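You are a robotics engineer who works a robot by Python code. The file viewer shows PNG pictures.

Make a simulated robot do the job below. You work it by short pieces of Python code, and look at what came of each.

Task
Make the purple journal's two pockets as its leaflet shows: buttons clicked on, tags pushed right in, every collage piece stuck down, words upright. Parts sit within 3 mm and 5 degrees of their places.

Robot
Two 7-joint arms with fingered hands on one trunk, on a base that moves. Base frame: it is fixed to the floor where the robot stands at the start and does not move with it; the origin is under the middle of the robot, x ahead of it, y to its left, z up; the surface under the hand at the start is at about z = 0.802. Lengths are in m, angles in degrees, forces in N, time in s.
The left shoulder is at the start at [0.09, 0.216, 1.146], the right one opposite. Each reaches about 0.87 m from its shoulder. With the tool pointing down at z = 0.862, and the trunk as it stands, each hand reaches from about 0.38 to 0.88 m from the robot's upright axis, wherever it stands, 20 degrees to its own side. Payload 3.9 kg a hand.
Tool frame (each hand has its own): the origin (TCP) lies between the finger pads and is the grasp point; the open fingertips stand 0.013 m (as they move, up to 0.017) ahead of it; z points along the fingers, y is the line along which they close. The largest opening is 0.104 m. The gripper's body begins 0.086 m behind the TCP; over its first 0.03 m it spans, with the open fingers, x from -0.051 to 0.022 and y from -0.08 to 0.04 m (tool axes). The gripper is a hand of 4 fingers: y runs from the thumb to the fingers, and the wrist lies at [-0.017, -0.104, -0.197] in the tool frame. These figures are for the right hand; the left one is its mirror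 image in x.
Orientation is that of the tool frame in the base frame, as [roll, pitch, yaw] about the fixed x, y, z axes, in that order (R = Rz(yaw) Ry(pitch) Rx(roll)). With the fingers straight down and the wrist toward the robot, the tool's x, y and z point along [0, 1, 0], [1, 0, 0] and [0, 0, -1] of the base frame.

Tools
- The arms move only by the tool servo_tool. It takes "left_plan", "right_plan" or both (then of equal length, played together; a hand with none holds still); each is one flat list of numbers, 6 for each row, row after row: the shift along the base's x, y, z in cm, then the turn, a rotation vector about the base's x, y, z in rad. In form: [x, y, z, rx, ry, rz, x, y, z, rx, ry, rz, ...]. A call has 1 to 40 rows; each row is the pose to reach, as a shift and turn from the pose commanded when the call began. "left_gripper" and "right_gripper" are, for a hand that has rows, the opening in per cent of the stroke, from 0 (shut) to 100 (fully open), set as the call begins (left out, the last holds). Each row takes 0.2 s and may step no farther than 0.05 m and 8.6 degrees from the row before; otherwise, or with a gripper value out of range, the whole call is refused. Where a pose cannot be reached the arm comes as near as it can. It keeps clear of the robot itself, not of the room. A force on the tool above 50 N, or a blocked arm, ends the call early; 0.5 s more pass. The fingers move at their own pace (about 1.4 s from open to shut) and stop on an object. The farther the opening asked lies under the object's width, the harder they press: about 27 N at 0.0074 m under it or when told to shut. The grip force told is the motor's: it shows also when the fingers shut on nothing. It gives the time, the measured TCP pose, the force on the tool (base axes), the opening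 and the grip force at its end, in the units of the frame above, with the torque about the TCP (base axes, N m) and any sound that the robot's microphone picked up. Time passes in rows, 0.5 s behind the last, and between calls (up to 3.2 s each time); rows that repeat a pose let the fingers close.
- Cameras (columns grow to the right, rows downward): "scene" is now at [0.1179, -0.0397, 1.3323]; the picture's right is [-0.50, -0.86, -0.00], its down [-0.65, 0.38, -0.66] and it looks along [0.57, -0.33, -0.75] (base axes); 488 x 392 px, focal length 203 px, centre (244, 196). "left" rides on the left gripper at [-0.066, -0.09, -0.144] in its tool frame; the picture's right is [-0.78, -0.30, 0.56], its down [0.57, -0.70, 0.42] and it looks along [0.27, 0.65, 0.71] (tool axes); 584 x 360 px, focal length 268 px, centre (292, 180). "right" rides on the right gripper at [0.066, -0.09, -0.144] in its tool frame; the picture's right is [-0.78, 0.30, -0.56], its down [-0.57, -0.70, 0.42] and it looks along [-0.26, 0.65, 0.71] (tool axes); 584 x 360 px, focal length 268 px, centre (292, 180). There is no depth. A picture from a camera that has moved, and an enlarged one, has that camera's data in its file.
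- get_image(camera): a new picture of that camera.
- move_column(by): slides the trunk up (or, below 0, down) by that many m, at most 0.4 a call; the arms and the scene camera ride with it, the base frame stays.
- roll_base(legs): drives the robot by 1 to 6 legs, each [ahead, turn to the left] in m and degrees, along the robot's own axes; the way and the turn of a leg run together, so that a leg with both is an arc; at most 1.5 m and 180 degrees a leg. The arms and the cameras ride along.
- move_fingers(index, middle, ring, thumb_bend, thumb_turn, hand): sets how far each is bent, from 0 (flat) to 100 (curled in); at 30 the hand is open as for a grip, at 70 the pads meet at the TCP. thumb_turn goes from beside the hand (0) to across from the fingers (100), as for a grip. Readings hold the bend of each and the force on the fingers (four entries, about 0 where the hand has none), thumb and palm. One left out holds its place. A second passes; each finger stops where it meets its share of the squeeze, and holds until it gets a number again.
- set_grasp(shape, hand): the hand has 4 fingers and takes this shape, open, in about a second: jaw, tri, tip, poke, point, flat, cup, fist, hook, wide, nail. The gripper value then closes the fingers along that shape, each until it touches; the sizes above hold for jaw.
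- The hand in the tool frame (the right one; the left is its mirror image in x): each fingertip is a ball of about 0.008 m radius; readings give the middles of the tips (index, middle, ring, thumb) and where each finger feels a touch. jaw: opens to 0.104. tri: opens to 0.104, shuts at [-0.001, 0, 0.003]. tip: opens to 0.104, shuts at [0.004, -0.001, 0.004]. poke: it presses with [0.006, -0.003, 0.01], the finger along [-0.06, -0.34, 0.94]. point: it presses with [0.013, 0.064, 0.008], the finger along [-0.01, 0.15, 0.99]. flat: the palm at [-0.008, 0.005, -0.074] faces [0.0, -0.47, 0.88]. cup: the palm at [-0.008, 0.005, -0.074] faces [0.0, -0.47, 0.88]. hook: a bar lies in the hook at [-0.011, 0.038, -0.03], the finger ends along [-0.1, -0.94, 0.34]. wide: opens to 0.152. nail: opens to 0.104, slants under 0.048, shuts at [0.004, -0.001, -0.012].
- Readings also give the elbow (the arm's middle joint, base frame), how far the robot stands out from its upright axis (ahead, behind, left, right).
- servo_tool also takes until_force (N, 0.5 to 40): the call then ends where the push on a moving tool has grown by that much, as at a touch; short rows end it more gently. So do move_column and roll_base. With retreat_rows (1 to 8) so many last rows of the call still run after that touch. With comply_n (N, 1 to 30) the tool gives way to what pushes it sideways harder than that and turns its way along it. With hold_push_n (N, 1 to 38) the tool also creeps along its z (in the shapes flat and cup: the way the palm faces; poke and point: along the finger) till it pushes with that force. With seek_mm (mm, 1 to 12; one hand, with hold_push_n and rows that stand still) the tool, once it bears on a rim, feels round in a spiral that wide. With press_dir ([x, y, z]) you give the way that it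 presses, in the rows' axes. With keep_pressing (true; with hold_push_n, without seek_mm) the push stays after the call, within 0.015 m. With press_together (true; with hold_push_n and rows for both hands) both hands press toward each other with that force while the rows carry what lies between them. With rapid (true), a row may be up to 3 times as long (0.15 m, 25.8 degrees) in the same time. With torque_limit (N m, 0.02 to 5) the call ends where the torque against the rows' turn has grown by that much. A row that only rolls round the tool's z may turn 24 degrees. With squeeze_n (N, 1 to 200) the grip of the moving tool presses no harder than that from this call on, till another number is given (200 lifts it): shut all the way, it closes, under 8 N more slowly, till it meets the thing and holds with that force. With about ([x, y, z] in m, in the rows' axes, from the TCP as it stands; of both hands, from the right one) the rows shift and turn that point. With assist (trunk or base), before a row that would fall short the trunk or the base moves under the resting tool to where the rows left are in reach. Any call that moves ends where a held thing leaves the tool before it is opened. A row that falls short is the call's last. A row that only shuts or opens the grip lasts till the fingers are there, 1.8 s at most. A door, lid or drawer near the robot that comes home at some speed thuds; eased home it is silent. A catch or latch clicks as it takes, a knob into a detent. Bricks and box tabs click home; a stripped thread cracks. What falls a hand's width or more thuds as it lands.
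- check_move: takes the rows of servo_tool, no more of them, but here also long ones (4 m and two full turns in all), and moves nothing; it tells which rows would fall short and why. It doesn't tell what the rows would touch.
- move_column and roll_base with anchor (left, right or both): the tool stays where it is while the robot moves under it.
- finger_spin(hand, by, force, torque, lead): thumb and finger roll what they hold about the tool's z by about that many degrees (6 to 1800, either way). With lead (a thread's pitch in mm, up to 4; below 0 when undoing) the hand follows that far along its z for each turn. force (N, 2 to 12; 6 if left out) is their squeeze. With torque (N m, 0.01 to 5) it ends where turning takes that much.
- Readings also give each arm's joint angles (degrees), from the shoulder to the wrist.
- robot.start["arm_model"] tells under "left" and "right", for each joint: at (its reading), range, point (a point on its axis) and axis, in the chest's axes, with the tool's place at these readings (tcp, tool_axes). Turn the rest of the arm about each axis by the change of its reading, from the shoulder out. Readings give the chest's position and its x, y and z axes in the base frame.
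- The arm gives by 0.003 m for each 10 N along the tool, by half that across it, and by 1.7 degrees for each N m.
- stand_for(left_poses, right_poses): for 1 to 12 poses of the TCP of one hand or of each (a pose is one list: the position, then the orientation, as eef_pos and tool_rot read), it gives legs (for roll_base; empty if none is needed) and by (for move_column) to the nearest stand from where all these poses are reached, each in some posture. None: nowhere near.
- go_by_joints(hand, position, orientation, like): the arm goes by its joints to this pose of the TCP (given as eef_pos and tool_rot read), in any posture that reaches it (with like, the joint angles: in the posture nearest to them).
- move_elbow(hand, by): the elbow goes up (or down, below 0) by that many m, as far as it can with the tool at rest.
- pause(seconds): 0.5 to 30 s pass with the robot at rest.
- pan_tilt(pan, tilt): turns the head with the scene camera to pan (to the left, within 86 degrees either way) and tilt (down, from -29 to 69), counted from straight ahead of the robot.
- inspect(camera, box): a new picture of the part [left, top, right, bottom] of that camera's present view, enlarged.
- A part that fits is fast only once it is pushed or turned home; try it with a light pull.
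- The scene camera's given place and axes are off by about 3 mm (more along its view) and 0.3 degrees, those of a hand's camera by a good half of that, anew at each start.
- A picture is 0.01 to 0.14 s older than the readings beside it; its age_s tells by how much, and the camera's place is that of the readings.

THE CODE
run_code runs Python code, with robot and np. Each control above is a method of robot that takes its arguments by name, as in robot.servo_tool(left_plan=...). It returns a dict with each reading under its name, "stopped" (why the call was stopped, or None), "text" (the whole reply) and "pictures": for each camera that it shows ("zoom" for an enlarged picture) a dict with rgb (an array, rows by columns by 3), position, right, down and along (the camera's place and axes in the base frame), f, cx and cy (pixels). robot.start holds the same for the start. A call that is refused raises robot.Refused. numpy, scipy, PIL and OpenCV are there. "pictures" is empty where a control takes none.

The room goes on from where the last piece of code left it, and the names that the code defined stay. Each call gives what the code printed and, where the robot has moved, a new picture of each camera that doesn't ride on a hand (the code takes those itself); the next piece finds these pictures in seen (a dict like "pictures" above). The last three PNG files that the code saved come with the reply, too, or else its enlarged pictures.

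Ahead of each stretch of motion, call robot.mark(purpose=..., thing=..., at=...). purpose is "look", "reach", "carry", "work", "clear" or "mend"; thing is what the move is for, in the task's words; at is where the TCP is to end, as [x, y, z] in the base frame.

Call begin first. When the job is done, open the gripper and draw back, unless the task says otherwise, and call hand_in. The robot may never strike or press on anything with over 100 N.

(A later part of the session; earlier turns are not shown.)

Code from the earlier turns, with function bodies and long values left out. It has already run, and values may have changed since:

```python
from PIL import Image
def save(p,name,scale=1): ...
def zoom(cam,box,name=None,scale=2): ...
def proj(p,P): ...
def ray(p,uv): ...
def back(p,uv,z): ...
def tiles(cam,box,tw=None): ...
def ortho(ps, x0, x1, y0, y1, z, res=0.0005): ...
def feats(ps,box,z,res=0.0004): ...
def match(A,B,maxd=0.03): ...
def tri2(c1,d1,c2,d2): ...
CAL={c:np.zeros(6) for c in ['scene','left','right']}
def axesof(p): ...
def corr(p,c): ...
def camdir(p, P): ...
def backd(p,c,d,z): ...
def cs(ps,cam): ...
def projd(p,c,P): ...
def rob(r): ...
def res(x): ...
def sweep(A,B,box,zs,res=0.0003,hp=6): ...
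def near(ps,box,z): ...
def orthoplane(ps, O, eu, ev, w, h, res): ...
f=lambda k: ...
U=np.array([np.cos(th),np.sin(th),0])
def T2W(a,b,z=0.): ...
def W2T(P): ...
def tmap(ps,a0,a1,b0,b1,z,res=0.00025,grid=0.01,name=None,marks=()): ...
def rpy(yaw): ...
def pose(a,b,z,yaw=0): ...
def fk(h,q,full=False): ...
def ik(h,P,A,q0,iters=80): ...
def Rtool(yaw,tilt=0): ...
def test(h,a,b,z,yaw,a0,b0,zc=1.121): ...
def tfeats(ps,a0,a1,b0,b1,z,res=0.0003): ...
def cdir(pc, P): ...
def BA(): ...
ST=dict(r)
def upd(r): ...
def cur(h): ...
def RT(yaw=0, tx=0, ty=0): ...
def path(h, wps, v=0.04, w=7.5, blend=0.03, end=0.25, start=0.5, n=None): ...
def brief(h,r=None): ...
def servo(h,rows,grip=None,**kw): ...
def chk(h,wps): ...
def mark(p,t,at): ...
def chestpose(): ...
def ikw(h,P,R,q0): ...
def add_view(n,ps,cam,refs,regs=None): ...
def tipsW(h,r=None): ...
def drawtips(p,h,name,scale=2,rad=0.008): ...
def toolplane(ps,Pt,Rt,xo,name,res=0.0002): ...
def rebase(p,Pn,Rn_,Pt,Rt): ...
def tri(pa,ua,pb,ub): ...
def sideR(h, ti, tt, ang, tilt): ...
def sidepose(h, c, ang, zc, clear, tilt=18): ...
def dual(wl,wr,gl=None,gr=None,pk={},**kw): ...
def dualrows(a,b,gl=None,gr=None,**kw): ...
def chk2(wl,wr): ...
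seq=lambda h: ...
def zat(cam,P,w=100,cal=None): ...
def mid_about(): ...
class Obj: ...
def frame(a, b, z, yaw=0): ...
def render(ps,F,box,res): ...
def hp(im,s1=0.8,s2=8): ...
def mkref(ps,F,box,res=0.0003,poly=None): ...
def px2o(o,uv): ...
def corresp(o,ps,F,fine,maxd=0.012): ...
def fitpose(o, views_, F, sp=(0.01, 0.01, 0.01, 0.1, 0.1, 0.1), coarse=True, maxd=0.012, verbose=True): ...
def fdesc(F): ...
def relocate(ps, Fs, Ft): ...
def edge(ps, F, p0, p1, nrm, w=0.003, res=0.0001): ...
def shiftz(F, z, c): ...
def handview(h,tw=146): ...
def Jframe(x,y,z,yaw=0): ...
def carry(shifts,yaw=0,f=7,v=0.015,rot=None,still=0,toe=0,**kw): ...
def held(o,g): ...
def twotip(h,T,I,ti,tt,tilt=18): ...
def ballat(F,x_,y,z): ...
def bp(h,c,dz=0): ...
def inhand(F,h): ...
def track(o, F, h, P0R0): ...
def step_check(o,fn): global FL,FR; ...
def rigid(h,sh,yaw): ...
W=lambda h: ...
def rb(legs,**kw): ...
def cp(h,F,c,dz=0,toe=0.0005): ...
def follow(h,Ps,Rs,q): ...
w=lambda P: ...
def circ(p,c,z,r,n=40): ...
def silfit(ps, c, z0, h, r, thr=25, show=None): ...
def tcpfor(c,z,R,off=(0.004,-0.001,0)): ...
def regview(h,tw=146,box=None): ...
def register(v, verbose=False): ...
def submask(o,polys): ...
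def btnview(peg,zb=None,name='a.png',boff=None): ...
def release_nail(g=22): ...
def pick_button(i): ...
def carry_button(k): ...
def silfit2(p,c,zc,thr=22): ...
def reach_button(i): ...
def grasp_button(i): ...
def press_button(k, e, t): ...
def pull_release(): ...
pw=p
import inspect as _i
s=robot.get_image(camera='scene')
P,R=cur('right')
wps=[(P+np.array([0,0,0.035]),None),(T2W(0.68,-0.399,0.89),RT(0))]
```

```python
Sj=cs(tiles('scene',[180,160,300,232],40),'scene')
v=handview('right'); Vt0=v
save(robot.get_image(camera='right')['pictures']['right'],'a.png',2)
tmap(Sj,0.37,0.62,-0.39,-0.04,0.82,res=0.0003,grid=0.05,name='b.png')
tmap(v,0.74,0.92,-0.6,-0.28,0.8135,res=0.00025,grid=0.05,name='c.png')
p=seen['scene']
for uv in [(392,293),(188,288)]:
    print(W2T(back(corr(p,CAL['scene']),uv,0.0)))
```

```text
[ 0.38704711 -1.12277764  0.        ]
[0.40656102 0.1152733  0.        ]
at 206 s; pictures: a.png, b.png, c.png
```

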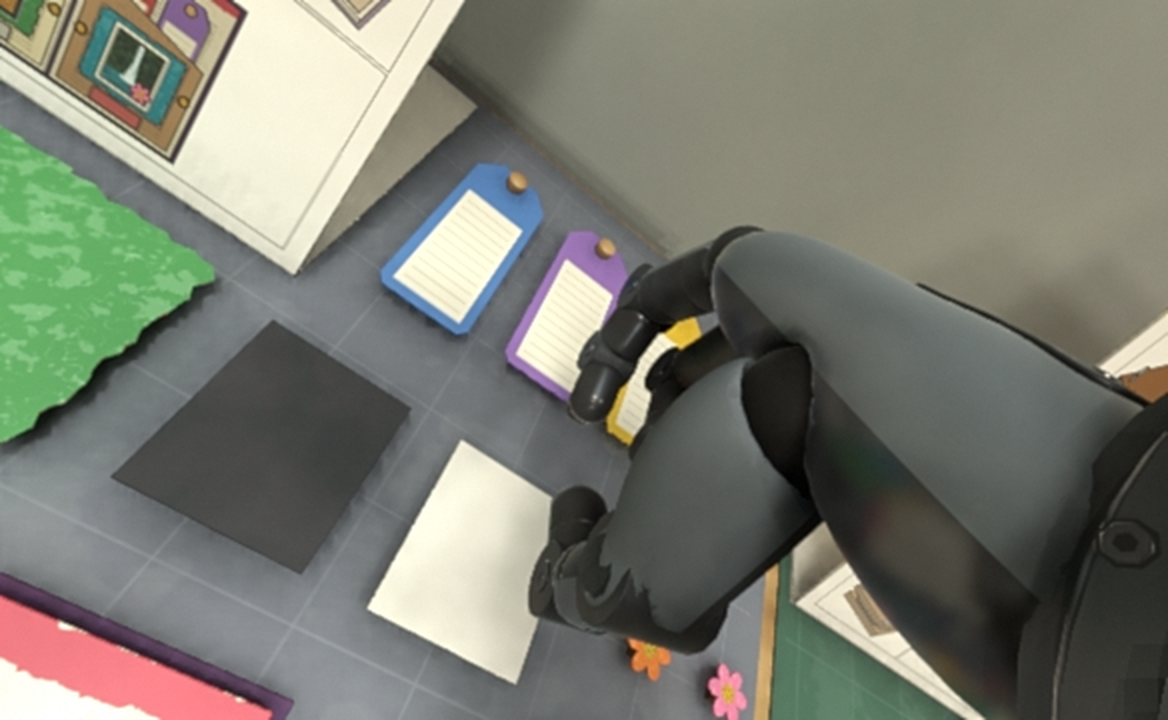

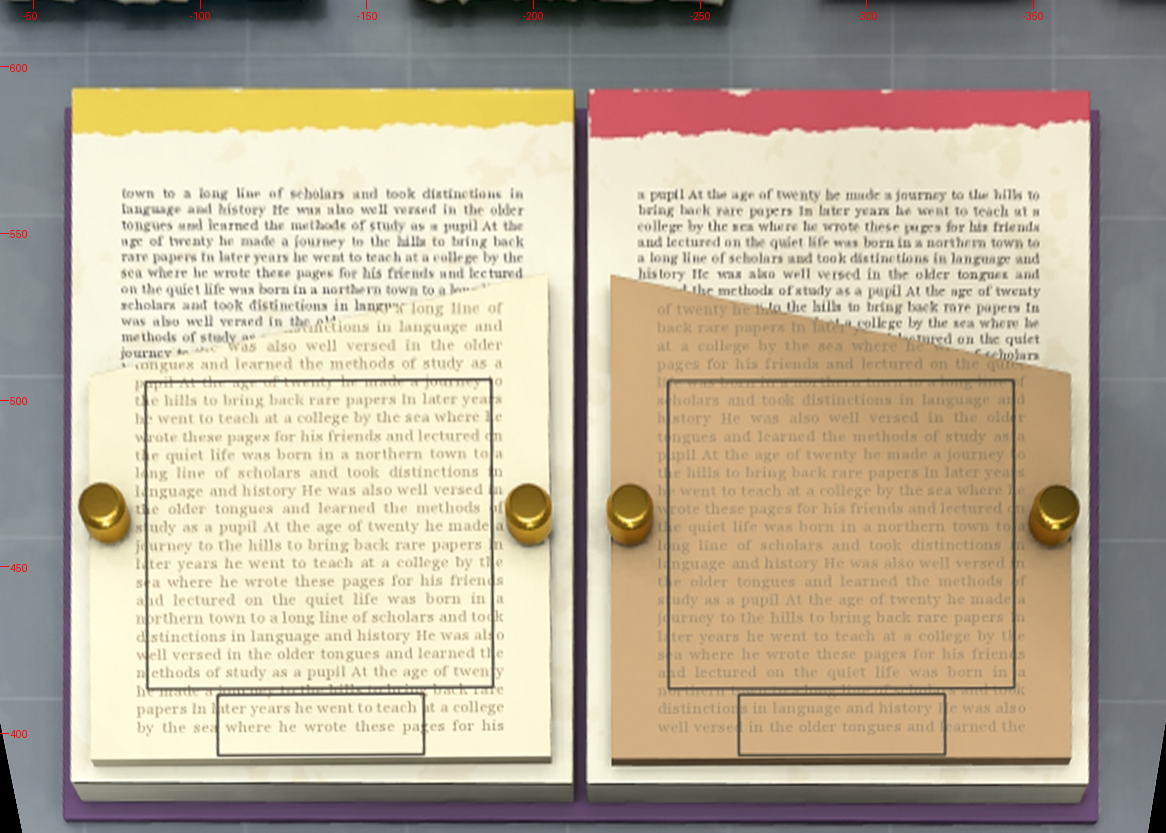

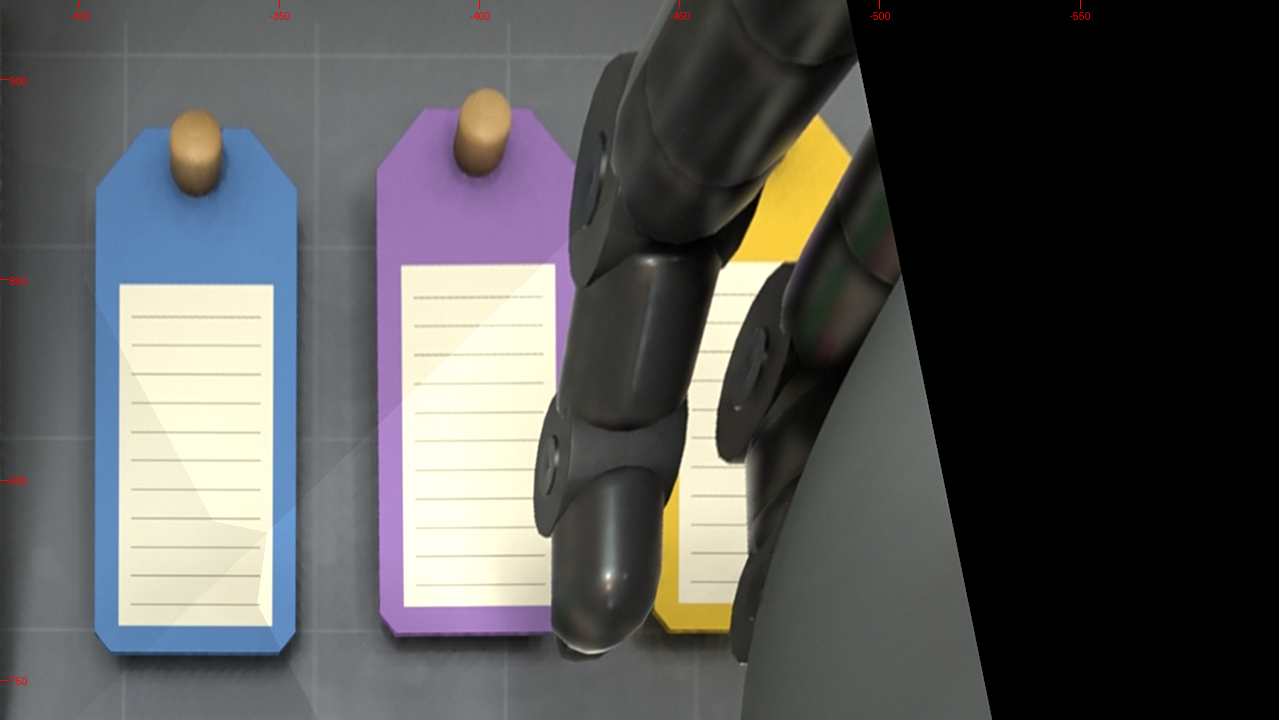

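```python
mark('reach','purple tag',T2W(0.882,-0.399,0.811))
r=rb([[0.165,0]])
print(r['stopped'], r['robot x, y, heading'], r['stands out'])
brief('right'); brief('left')
v=handview('right'); Vt1=v
save(robot.get_image(camera='right')['pictures']['right'],'a.png',2)
tmap(v,0.74,0.96,-0.6,-0.28,0.8135,res=0.00025,grid=0.05,name='c.png')
```

```text
[0.1021, -0.2512, -7.4] None
left t 207.6 abz [634.3  90.3 931. ] tilt [0.  0.1] yaw 5.2 F [0.7 0.4 0.2] gap 0.0541 grip 0.0 ff [0.0, 0.1, 0.0, 0.1, 0.1, 0.0] stopped None
   tips [[-10.0, 34.0, 4.0], [11.0, -3.2, -46.2], [30.0, -6.9, -53.5], [0.0, -34.8, 3.4]] bend [49.0, 93.0, 95.0, 50.0, 100.0] q [16, 100, -16, 116, -104, 55, -139] elbow [0.24 0.27 1.18]
right t 207.6 abz [ 846.1 -397.8  892.1] tilt [ 0.2 -0.2] yaw 0.5 F [-0.1 -0.1  0. ] gap 0.0228 grip 0.0 ff [0.0, 0.1, 0.0, 0.1, 0.0, 0.0] stopped None
   tips [[9.2, 17.2, -11.4], [-11.2, -4.3, -46.6], [-30.3, -6.6, -53.9], [1.3, -19.6, -12.4]] bend [72.0, 93.0, 95.0, 50.0, 100.0] q [51, 41, -42, 87, 37, -74, 45] elbow [ 0.45 -0.59  1.01]
None [0.1021, -0.2512, -7.4] [0.773, 0.235, 0.578, 0.44]
right t 207.6 abz [ 846.1 -397.8  892.1] tilt [ 0.2 -0.2] yaw 0.5 F [-0.1 -0.1  0. ] gap 0.0228 grip 0.0 ff [0.0, 0.1, 0.0, 0.1, 0.0, 0.0] stopped None
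   tips [[9.2, 17.2, -11.4], [-11.2, -4.3, -46.6], [-30.3, -6.6, -53.9], [1.3, -19.6, -12.4]] bend [72.0, 93.0, 95.0, 50.0, 100.0] q [51, 41, -42, 87, 37, -74, 45] elbow [ 0.45 -0.59  1.01]
left t 207.6 abz [634.3  90.3 931. ] tilt [0.  0.1] yaw 5.2 F [0.7 0.4 0.2] gap 0.0541 grip 0.0 ff [0.0, 0.1, 0.0, 0.1, 0.1, 0.0] stopped None
   tips [[-10.0, 34.0, 4.0], [11.0, -3.2, -46.2], [30.0, -6.9, -53.5], [0.0, -34.8, 3.4]] bend [49.0, 93.0, 95.0, 50.0, 100.0] q [16, 100, -16, 116, -104, 55, -139] elbow [0.24 0.27 1.18]
at 208 s; pictures: scene, a.png, c.png
```

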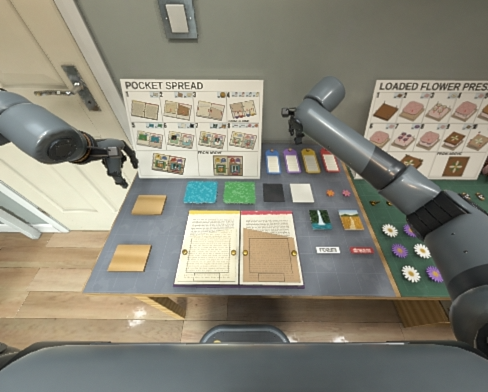

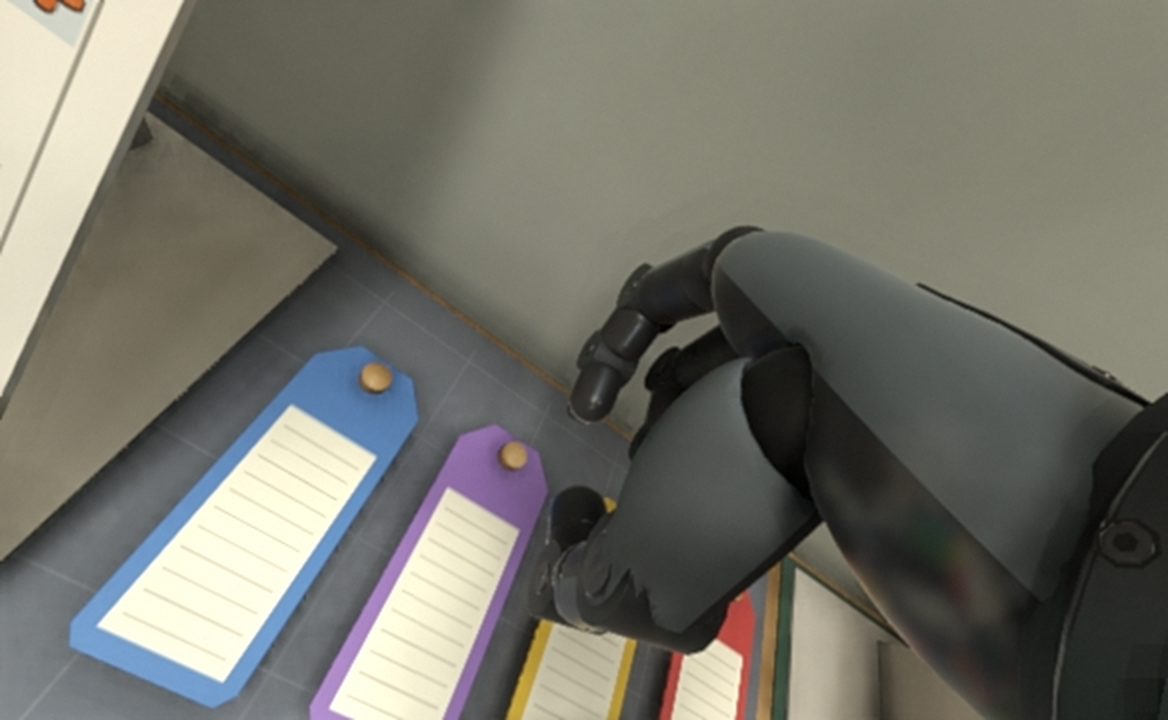

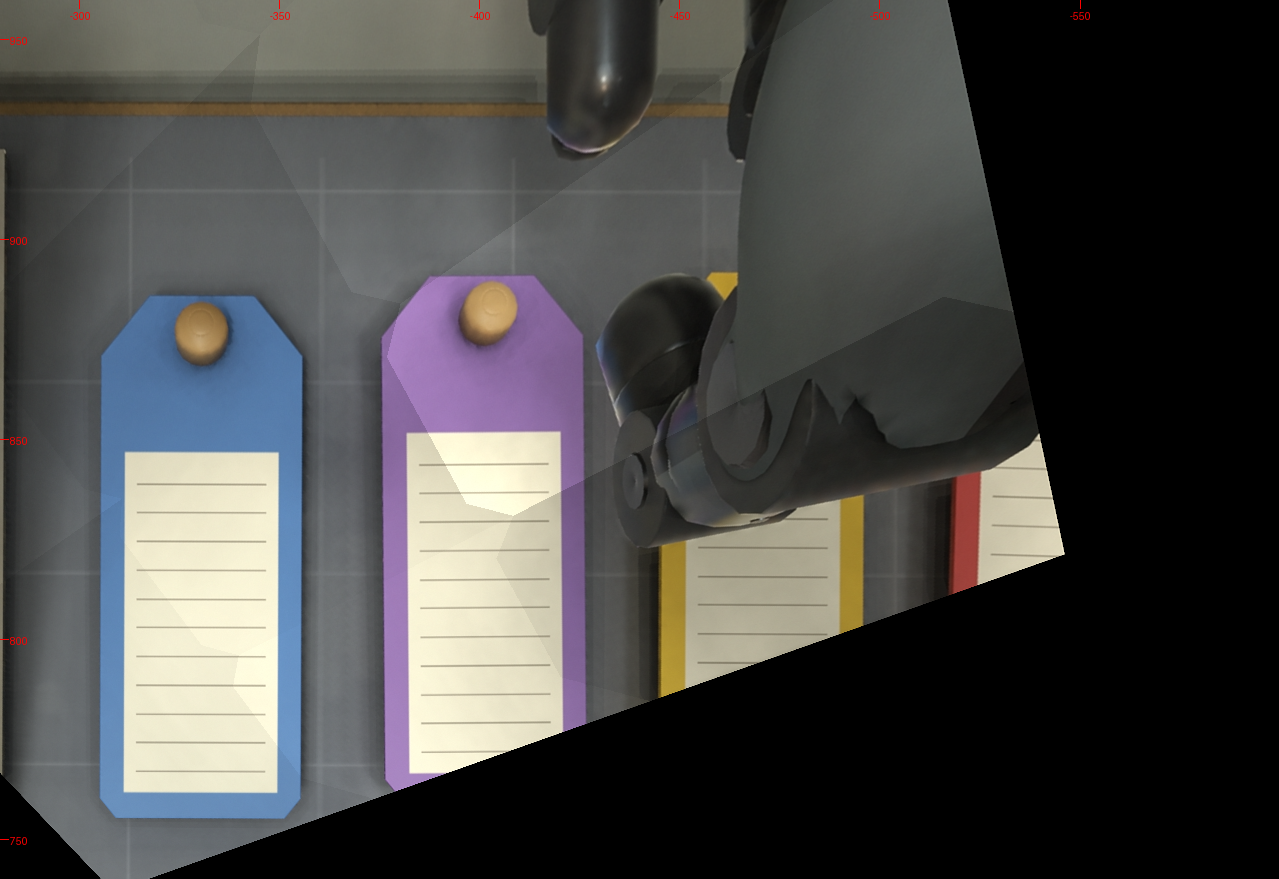

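```python
Fb=frame(0.8748,-0.3304,0.8135,0)
ot=mkref(Vt1,Fb,(-0.122,0.014,-0.028,0.028),res=0.0002)
print(type(ot), ot.keys() if hasattr(ot,'keys') else None)
for k,x in ot.items(): print(k, getattr(x,'shape',x))
tmap(Vt1,0.85,0.90,-0.43,-0.30,0.8135,res=0.0001,grid=0.01,name='a.png')
tmap(Vt0,0.85,0.90,-0.43,-0.30,0.8135,res=0.0001,grid=0.01,name='b.png')
St=cs(tiles('scene',[255,135,345,185],30),'scene')
tmap(St,0.74,0.92,-0.6,-0.28,0.8135,res=0.00025,grid=0.01,name='c.png')
print(W2T(Vt1[0]['position']),W2T(Vt0[0]['position']))
import dis
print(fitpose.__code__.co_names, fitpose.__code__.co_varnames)
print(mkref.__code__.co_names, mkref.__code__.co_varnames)
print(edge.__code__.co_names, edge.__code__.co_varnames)
```

```text
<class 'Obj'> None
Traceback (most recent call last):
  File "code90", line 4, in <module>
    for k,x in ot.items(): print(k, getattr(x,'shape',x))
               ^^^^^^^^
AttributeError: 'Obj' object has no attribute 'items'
at 208 s; pictures: none, as the robot has not moved
```

```python
for k,x in ot.__dict__.items(): print(k, getattr(x,'shape',x))
tmap(Vt1,0.85,0.90,-0.43,-0.30,0.8135,res=0.0001,grid=0.01,name='a.png')
tmap(Vt0,0.85,0.90,-0.43,-0.30,0.8135,res=0.0001,grid=0.01,name='b.png')
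St=cs(tiles('scene',[255,135,345,185],30),'scene')
tmap(St,0.74,0.92,-0.6,-0.28,0.8135,res=0.00025,grid=0.01,name='c.png')
print(W2T(Vt1[0]['position']),W2T(Vt0[0]['position']))
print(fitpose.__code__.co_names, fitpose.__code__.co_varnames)
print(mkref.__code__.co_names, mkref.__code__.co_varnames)
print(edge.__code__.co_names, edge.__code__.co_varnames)
print(Fb)
```

```text
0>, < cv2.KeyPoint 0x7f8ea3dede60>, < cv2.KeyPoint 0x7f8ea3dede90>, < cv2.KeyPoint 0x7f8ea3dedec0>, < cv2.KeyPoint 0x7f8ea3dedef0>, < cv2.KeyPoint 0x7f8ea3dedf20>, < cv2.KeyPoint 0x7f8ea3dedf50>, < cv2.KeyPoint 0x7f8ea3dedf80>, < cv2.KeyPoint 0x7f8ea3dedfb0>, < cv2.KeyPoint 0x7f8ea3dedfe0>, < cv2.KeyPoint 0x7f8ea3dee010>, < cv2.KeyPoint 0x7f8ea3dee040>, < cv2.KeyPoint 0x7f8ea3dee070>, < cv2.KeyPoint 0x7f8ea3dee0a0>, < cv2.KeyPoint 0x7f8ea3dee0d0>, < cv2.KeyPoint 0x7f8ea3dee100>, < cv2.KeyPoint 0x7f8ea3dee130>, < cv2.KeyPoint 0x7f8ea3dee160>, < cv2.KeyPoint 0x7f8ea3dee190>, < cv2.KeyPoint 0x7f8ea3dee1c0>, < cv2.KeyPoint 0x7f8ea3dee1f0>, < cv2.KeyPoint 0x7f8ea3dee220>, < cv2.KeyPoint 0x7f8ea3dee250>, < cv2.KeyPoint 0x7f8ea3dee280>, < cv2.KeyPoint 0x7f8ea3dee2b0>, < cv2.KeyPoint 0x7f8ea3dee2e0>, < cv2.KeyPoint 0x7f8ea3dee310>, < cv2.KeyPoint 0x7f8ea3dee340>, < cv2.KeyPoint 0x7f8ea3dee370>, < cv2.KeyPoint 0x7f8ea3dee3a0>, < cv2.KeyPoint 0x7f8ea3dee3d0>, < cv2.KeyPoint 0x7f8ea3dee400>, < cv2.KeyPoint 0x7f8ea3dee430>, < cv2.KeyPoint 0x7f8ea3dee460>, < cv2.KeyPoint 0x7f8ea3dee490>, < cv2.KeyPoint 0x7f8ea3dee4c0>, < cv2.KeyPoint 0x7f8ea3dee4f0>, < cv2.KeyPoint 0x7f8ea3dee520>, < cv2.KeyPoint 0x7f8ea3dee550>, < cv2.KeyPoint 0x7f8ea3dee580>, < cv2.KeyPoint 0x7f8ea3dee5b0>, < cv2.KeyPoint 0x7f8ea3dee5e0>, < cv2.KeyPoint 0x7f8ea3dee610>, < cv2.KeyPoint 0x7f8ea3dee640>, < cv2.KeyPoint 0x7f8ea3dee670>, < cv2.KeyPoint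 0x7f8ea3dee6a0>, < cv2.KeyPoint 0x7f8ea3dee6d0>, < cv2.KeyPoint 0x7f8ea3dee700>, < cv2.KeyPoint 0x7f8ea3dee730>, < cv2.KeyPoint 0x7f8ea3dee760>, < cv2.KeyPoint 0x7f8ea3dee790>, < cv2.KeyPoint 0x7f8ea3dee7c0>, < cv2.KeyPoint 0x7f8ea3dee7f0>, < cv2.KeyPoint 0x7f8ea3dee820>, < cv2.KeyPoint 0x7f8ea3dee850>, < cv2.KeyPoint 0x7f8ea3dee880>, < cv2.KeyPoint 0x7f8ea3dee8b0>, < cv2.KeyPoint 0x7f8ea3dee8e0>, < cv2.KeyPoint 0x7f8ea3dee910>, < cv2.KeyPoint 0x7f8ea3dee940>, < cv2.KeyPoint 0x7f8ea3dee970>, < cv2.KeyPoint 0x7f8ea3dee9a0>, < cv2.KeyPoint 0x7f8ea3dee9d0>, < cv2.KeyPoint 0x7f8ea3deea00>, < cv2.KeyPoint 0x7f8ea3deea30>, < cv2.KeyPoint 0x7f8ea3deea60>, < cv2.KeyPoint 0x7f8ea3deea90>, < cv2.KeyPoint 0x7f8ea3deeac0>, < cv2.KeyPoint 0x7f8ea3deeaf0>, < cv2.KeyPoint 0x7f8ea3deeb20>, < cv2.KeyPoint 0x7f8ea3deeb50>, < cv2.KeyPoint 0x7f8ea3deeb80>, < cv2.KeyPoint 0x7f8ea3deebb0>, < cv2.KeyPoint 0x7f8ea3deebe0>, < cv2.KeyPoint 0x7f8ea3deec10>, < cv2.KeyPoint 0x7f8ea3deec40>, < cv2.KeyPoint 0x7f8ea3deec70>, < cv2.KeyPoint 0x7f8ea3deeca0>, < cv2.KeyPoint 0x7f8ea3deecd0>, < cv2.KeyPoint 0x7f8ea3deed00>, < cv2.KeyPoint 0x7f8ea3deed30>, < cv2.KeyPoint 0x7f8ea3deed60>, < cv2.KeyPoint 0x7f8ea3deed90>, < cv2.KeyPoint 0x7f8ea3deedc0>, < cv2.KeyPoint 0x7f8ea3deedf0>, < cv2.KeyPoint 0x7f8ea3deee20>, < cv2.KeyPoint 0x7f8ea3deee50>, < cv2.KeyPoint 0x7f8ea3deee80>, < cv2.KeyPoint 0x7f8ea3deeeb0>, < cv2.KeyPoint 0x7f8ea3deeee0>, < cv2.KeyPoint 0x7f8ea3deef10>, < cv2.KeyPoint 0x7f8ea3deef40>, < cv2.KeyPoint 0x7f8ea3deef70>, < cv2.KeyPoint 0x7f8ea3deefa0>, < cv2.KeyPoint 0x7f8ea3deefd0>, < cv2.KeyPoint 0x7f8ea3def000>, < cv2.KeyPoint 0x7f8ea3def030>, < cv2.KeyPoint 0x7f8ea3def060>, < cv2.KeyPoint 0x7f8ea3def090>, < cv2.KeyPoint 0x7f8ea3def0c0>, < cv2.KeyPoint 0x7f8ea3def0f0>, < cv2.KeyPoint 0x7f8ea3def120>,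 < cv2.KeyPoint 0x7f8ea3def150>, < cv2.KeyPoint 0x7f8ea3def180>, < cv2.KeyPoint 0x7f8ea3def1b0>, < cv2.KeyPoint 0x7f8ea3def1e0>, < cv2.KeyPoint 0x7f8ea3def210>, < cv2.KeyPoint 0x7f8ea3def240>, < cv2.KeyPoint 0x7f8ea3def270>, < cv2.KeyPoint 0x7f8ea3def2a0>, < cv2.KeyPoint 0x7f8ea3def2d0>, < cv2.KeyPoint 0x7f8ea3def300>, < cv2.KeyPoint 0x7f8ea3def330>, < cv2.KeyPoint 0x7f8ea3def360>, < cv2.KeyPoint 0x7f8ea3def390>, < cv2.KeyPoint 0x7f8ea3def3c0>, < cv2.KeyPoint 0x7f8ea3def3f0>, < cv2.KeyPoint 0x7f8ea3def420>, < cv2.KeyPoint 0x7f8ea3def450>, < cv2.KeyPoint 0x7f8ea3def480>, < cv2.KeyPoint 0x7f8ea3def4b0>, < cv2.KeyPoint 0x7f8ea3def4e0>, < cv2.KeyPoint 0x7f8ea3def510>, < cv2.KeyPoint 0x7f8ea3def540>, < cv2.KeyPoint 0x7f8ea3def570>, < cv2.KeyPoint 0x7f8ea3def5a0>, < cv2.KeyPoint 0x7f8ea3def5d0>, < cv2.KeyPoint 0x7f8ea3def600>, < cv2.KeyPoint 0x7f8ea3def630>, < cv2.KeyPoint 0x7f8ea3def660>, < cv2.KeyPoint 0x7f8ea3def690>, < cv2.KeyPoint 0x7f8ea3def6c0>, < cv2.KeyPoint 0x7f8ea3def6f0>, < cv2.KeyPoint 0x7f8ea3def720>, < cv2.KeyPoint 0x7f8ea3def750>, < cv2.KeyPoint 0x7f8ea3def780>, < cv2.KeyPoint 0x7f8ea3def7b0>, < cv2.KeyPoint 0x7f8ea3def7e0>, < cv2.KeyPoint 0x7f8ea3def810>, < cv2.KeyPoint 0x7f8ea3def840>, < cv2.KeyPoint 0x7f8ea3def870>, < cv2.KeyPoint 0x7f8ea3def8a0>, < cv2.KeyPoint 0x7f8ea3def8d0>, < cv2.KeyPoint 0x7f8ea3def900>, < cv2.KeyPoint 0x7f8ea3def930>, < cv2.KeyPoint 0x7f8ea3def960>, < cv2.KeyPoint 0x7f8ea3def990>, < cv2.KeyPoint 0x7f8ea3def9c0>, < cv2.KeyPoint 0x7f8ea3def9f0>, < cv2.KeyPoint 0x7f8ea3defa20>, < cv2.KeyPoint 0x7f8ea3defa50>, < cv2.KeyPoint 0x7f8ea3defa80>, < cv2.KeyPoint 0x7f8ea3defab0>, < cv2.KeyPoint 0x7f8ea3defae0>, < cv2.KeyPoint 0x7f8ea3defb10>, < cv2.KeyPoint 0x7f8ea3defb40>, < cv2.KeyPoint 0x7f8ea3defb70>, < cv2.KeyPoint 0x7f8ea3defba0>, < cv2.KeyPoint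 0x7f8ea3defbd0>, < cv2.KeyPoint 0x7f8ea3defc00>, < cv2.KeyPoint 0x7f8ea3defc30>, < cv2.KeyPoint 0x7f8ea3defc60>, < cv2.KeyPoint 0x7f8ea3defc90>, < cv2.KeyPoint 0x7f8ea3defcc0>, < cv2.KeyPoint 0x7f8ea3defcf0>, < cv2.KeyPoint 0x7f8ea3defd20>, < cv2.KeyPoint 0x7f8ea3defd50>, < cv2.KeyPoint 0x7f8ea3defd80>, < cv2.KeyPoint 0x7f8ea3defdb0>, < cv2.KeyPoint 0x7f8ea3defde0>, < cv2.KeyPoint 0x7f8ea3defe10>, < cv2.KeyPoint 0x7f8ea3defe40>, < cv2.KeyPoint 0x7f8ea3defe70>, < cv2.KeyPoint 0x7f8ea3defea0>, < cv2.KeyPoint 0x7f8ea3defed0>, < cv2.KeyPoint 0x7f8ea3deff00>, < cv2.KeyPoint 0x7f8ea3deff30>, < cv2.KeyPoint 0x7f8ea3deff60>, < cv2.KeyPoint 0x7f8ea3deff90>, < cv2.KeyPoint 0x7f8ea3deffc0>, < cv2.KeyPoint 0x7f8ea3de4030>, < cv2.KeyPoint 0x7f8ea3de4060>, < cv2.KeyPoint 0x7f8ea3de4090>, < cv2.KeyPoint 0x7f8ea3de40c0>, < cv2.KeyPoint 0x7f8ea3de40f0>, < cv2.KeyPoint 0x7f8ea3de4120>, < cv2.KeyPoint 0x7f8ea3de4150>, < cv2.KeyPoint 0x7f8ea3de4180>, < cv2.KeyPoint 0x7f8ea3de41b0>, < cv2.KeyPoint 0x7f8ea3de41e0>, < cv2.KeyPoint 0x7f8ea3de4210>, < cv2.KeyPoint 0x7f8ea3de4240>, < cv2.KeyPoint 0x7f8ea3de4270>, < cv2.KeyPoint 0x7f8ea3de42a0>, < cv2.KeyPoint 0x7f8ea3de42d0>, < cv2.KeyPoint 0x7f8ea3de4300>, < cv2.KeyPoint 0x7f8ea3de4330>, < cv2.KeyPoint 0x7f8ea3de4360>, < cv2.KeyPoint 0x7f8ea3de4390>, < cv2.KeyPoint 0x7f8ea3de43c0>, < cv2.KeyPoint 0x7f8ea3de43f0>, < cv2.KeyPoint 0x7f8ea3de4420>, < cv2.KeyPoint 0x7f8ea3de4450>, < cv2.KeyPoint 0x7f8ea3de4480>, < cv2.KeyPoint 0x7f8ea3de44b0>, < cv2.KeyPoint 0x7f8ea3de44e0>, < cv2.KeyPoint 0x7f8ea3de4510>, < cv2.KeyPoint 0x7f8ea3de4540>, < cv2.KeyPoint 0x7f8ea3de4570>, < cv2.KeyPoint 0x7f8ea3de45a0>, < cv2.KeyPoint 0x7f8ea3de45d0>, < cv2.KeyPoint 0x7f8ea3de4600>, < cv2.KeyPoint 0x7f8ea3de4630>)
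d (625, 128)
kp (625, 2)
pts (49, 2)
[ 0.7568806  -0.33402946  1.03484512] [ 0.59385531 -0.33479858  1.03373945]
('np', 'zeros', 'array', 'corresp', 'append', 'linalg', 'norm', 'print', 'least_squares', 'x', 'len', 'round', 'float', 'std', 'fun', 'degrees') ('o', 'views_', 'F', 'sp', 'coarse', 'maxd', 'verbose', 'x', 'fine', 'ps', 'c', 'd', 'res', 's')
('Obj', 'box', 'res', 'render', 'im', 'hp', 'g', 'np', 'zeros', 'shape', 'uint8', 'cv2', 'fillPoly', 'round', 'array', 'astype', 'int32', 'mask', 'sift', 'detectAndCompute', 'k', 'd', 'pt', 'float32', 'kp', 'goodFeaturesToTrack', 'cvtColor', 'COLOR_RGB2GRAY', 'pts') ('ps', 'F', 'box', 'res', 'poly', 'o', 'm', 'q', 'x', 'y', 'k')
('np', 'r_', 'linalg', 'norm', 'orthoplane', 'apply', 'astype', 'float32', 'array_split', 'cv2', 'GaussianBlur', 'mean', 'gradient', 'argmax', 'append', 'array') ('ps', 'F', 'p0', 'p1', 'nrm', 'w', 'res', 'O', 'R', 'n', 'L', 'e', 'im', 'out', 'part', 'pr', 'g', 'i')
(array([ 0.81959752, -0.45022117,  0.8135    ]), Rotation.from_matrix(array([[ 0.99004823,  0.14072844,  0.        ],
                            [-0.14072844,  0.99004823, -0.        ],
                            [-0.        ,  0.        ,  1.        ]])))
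at 208 s; pictures: a.png, b.png, c.png
```

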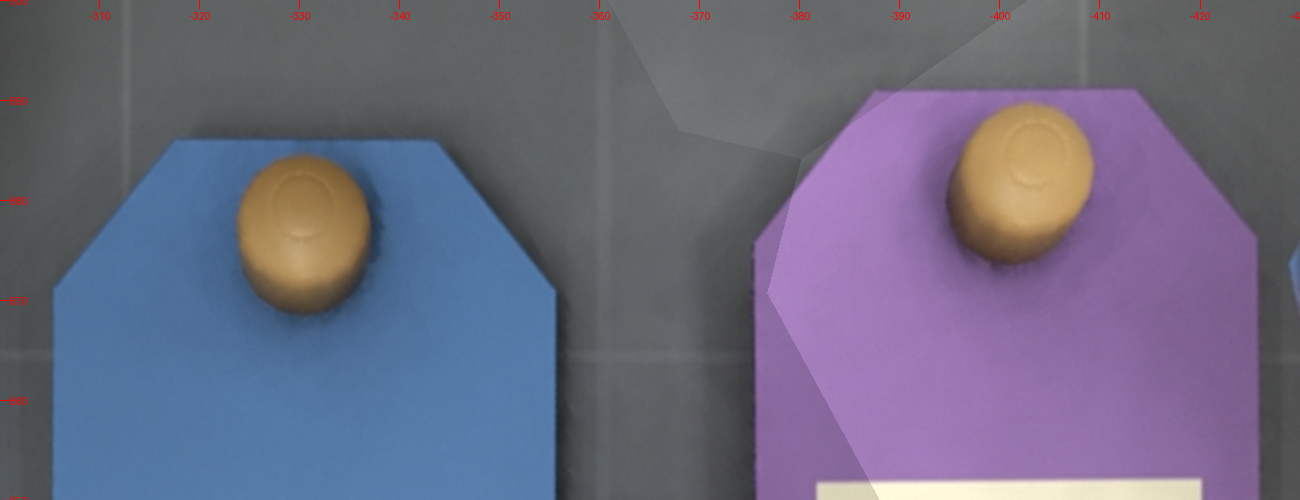

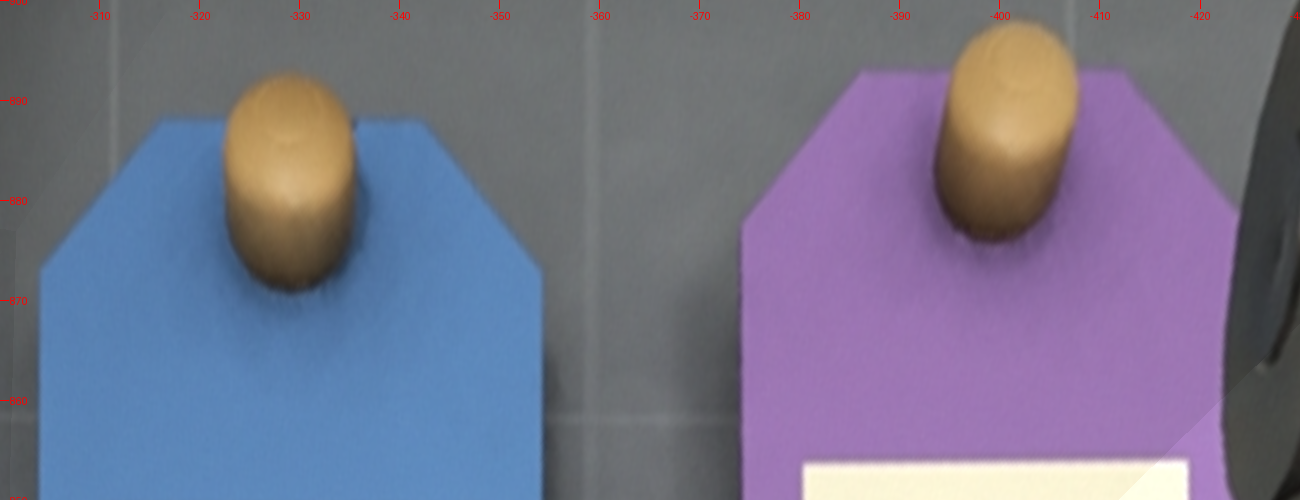

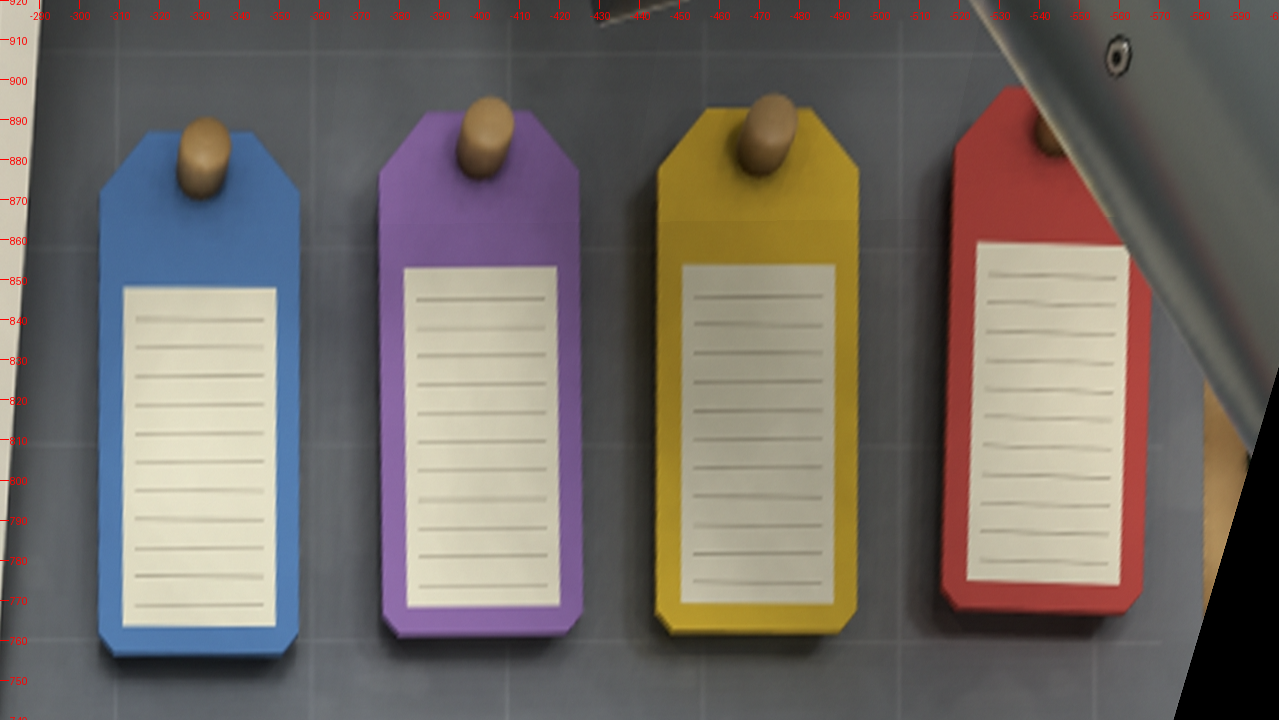

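```python
import cv2
from scipy.optimize import least_squares
from scipy.spatial.transform import Rotation as Rot
from scipy import ndimage as ndi
def pj(p,X):
    d=np.asarray(X)-np.asarray(p['position']); z=d@np.asarray(p['along'])
    return np.stack([p['cx']+p['f']*(d@np.asarray(p['right']))/z, p['cy']+p['f']*(d@np.asarray(p['down']))/z],-1),z
# check pixel convention against the old proj
X=T2W(0.88,-0.4,0.8135); print(pj(Vt1[0],X)[0],proj(Vt1[0],X))
def strip(ps,X):
    best=None
    for p in ps:
        uv,z=pj(p,X.reshape(-1,3)); h,w=p['rgb'].shape[:2]
        if z.min()<=0: continue
        m=min(uv[:,0].min(),w-1-uv[:,0].max(),uv[:,1].min(),h-1-uv[:,1].max())
        if m>1 and (best is None or m>best[0]): best=(m,p,uv)
    if best is None: return None,None
    _,p,uv=best
    mp=(uv-PIXO).reshape(X.shape[:-1]+(2,)).astype(np.float32)
    return cv2.remap(p['rgb'],mp[...,0],mp[...,1],cv2.INTER_LINEAR).astype(np.float32),p
PIXO=0.5
def fmove(F,x):
    return (F[0]+F[1].apply(x[:3]), F[1]*Rot.from_rotvec(x[3:]))
def edgeobs(ps,F,segs,w,step=0.004,thr=6,res=0.0001,sig=2.5):
    obs=[]
    for sg in segs:
        p0,p1,kind=np.array(sg[0],float),np.array(sg[1],float),sg[2]
        z=sg[3] if len(sg)>3 else 0
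        L=np.linalg.norm(p1-p0); e=(p1-p0)/L; n=np.array([e[1],-e[0]]); k=max(1,int(round(L/step)))
        ss=np.arange(-w,w+1e-9,res)
        for i in range(k):
            c=p0+e*L*(i+0.5)/k; ts=np.linspace(-1,1,9)*min(0.0015,L/k/2)
            Q=c+ts[:,None,None]*e+ss[None,:,None]*n
            X=F[0]+F[1].apply(np.c_[Q.reshape(-1,2),np.full(Q.size//2,z)]); im,p=strip(ps,X.reshape(len(ts),len(ss),3))
            if im is None: continue
            pr=im.mean(0)
            if kind=='line':
                g=ndi.gaussian_filter1d(pr.mean(1),sig*1.2,order=2,mode='nearest')*sig*sig*3
                if pr.mean()<110: continue
            else:
                G=ndi.gaussian_filter1d(pr,sig,axis=0,order=1,mode='nearest')*sig
                g=np.linalg.norm(G,axis=1)/1.7 if kind=='step' else (G.mean(1) if kind=='up' else -G.mean(1))
            j=int(np.argmax(g))
            if j<2 or j>len(ss)-3 or g[j]<thr: continue
            dj=0.5*(g[j-1]-g[j+1])/(g[j-1]-2*g[j]+g[j+1]-1e-9)
            s=ss[j]+dj*res; Xo=F[0]+F[1].apply(np.r_[c+s*n,z])
            obs.append((np.asarray(p['position']),Xo,c,n,z))
    return obs
def eres(F,obs):
    C=np.array([o[0] for o in obs]);X=np.array([o[1] for o in obs]);c=np.array([o[2] for o in obs]);n=np.array([o[3] for o in obs]);z=np.array([o[4] for o in obs])
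    Cl=F[1].inv().apply(C-F[0]); D=F[1].inv().apply(X-C)
    Q=Cl+D*((z-Cl[:,2])/D[:,2])[:,None]
    return ((Q[:,:2]-c)*n).sum(1)
def edgefit(ps,F,segs,ws=(0.003,0.0015,0.0008),sp=(0.01,0.01,0.01,0.2,0.2,0.2),thr=5,name=None,box=None,verbose=True):
    F0=F; x=np.zeros(6)
    for w in ws:
        obs=edgeobs(ps,fmove(F0,x),segs,w,thr=thr)
        f=lambda x: np.r_[eres(fmove(F0,x),obs)/0.00015, x/np.array(sp)]
        s=least_squares(f,x,loss='cauchy',f_scale=max(1,w/0.001),x_scale=np.array([1e-3]*3+[1e-2]*3)); x=s.x
    Fn=fmove(F0,x); r=eres(Fn,obs)
    if verbose: print('  edges',len(r),'inl',(abs(r)<0.0003).sum(),'med mm %.3f'%(1000*np.median(abs(r))))
    if name:
        box=box or (-0.07,0.07,-0.07,0.07); rs=max(box[1]-box[0],box[3]-box[2])/900
        im=rect(ps,Fn,box,rs)
        for o,ri in zip(obs,r):
            q=o[2]+ri*o[3]; cv2.circle(im,(int((box[3]-q[1])/rs),int((box[1]-q[0])/rs)),2,(0,255,0) if abs(ri)<0.0003 else (255,0,0),-1)
        Image.fromarray(im).save(name)
    return Fn
from PIL import Image
def rect(ps,F,box,rs):
    xs=np.arange(box[1],box[0],-rs)-rs/2; ys=np.arange(box[3],box[2],-rs)-rs/2
    Q=np.stack(np.meshgrid(xs,ys,indexing='ij'),-1); X=F[0]+F[1].apply(np.c_[Q.reshape(-1,2),np.zeros(Q.size//2)])
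    out=np.zeros((len(xs),len(ys),3),np.uint8); bm=np.zeros(out.shape[:2])
    for p in ps:
        uv,z=pj(p,X); h,w=p['rgb'].shape[:2]; uv=(uv-PIXO).reshape(out.shape[:2]+(2,)).astype(np.float32)
        m=np.minimum(np.minimum(uv[...,0],w-1-uv[...,0]),np.minimum(uv[...,1],h-1-uv[...,1]))*(z.reshape(out.shape[:2])>0)
        k=m>bm
        if k.any():
            out[k]=cv2.remap(p['rgb'],uv[...,0],uv[...,1],cv2.INTER_LINEAR)[k]; bm[k]=m[k]
    return out
TAG=[((-0.004,0.025),(-0.113,0.025),'step'),((-0.004,-0.025),(-0.113,-0.025),'step'),
     ((-0.028,0.0191),(-0.1128,0.0191),'step'),((-0.028,-0.0191),(-0.1128,-0.0191),'step'),
     ((-0.028,0.018),(-0.028,-0.018),'step'),((-0.1128,0.018),(-0.1128,-0.018),'step'),
     ((0.011,0.012),(0.011,-0.012),'step'),((0.011,0.013),(-0.004,0.025),'step'),((0.011,-0.013),(-0.004,-0.025),'step')]+[((-0.036-k*0.007158,0.015),(-0.036-k*0.007158,-0.015),'line') for k in range(11)]
for nm,a,b,vv in [('blue',0.875,-0.3304,Vt1),('blue0',0.877,-0.329,Vt0),('purple0',0.882,-0.3993,Vt0),('purple',0.880,-0.4006,Vt1)]:
    F=edgefit(vv,frame(a,b,0.8135),TAG,name='a.png' if nm=='blue' else 'b.png',box=(-0.125,0.02,-0.035,0.035),thr=3); print(nm,fdesc(F))
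Fpu=F
# pixel offset convention of the old renderer
A=render(Vt1,Fb,(-0.122,0.014,-0.028,0.028),0.0002); B=rect(Vt1,Fb,(-0.122,0.014,-0.028,0.028),0.0002); print(A.shape,B.shape)
try:
    h=min(A.shape[0],B.shape[0]);w=min(A.shape[1],B.shape[1]); print(cv2.phaseCorrelate(A[:h,:w].mean(2).astype(np.float32),B[:h,:w].mean(2).astype(np.float32)))
except Exception as e: print(e)
```

```text
[1015.43983289  913.09132128] [1015.43983289  913.09132128]
  edges 218 inl 218 med mm 0.037
blue [ 8.7462e+02 -3.3051e+02  8.1421e+02  1.1000e-01  2.3000e-01 -2.0000e-01]
  edges 214 inl 214 med mm 0.045
blue0 [ 8.7542e+02 -3.2917e+02  8.1466e+02  9.0000e-02  4.0000e-02 -1.6000e-01]
  edges 186 inl 177 med mm 0.049
purple0 [ 8.7968e+02 -3.9878e+02  8.1513e+02 -2.0000e-02  2.1000e-01  4.1000e-01]
  edges 199 inl 199 med mm 0.046
purple [ 8.7950e+02 -4.0028e+02  8.1435e+02 -2.0000e-01  3.1000e-01  4.2000e-01]
(680, 280, 3) (680, 280, 3)
((0.05979393929754906, -0.12310408521375393), 1.0380990599408562)
at 208 s; pictures: a.png, b.png
```

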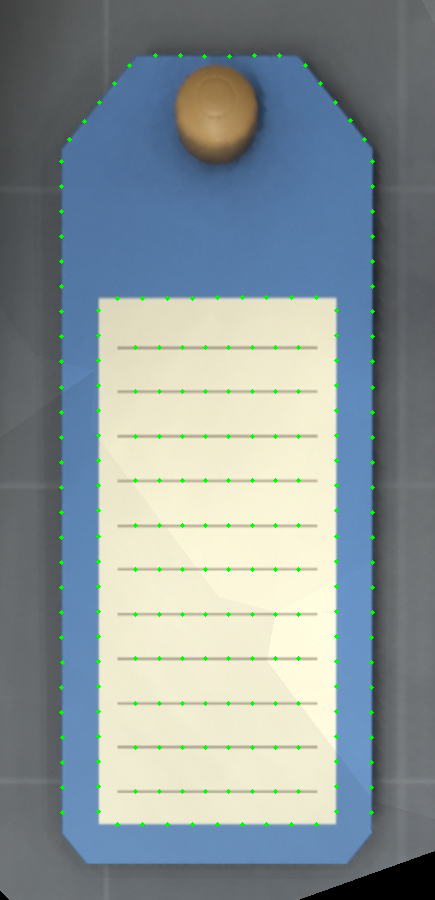

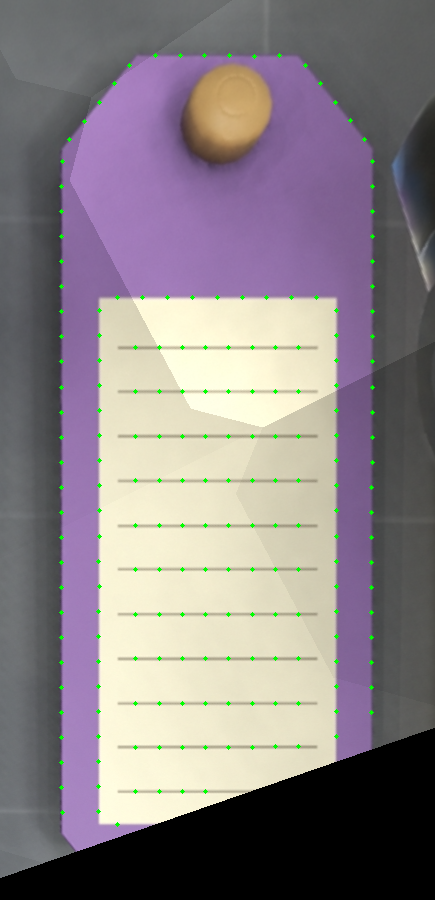

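```python
NOFF=np.array([0.0035,-0.001,0])
def nailpose(c,z,R):
    P=np.array(c,float)-R.apply(NOFF); P[2]=z; return P
R=RT(0.4)
Pg=nailpose(Fpu[0],0.811,R)
mark('reach','purple tag',Pg)
wps=[(Pg+np.array([0,0,0.04])-0.004*U,R),(Pg+np.array([0,0,0.013]),R)]
r=servo('right',path('right',wps,v=0.025))
def tagview(Fg,name='a.png',thr=3,ws=(0.003,0.0015,0.0008)):
    v=handview('right'); F=edgefit(v,Fg,TAG,name=name,box=(-0.125,0.04,-0.045,0.045),thr=thr,ws=ws)
    P,R=cur('right'); loc=R.inv().apply(F[0]-P)
    print('tag',np.round(fdesc(F),2),'bead in tool',np.round(loc*1000,2))
    return v,F
v,Fpu=tagview(Fpu)
save(robot.get_image(camera='right')['pictures']['right'],'b.png',2)
```

```text
right t 209.0 abz [ 880.1 -402.6  823.5] tilt [ 0.3 -0.2] yaw 0.5 F [-0.1 -0.3 -0.2] gap 0.0228 grip 0.0 ff [0.0, 0.1, 0.0, 0.1, 0.0, 0.1] stopped None
   tips [[9.2, 17.2, -11.4], [-11.2, -4.3, -46.6], [-30.3, -6.6, -53.9], [1.3, -19.6, -12.4]] bend [72.0, 93.0, 95.0, 50.0, 100.0] q [52, 34, -45, 72, 35, -63, 42] elbow [ 0.45 -0.56  1.  ]
   | right joints allow a turn about the tool's z of: [70.0, -60.0]
  edges 106 inl 104 med mm 0.056
tag [ 8.8040e+02 -4.0044e+02  8.1342e+02 -1.2000e-01  4.0000e-01  4.2000e-01] bead in tool [ 2.25  0.34 10.07]
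at 209 s; pictures: scene, a.png, b.png
```

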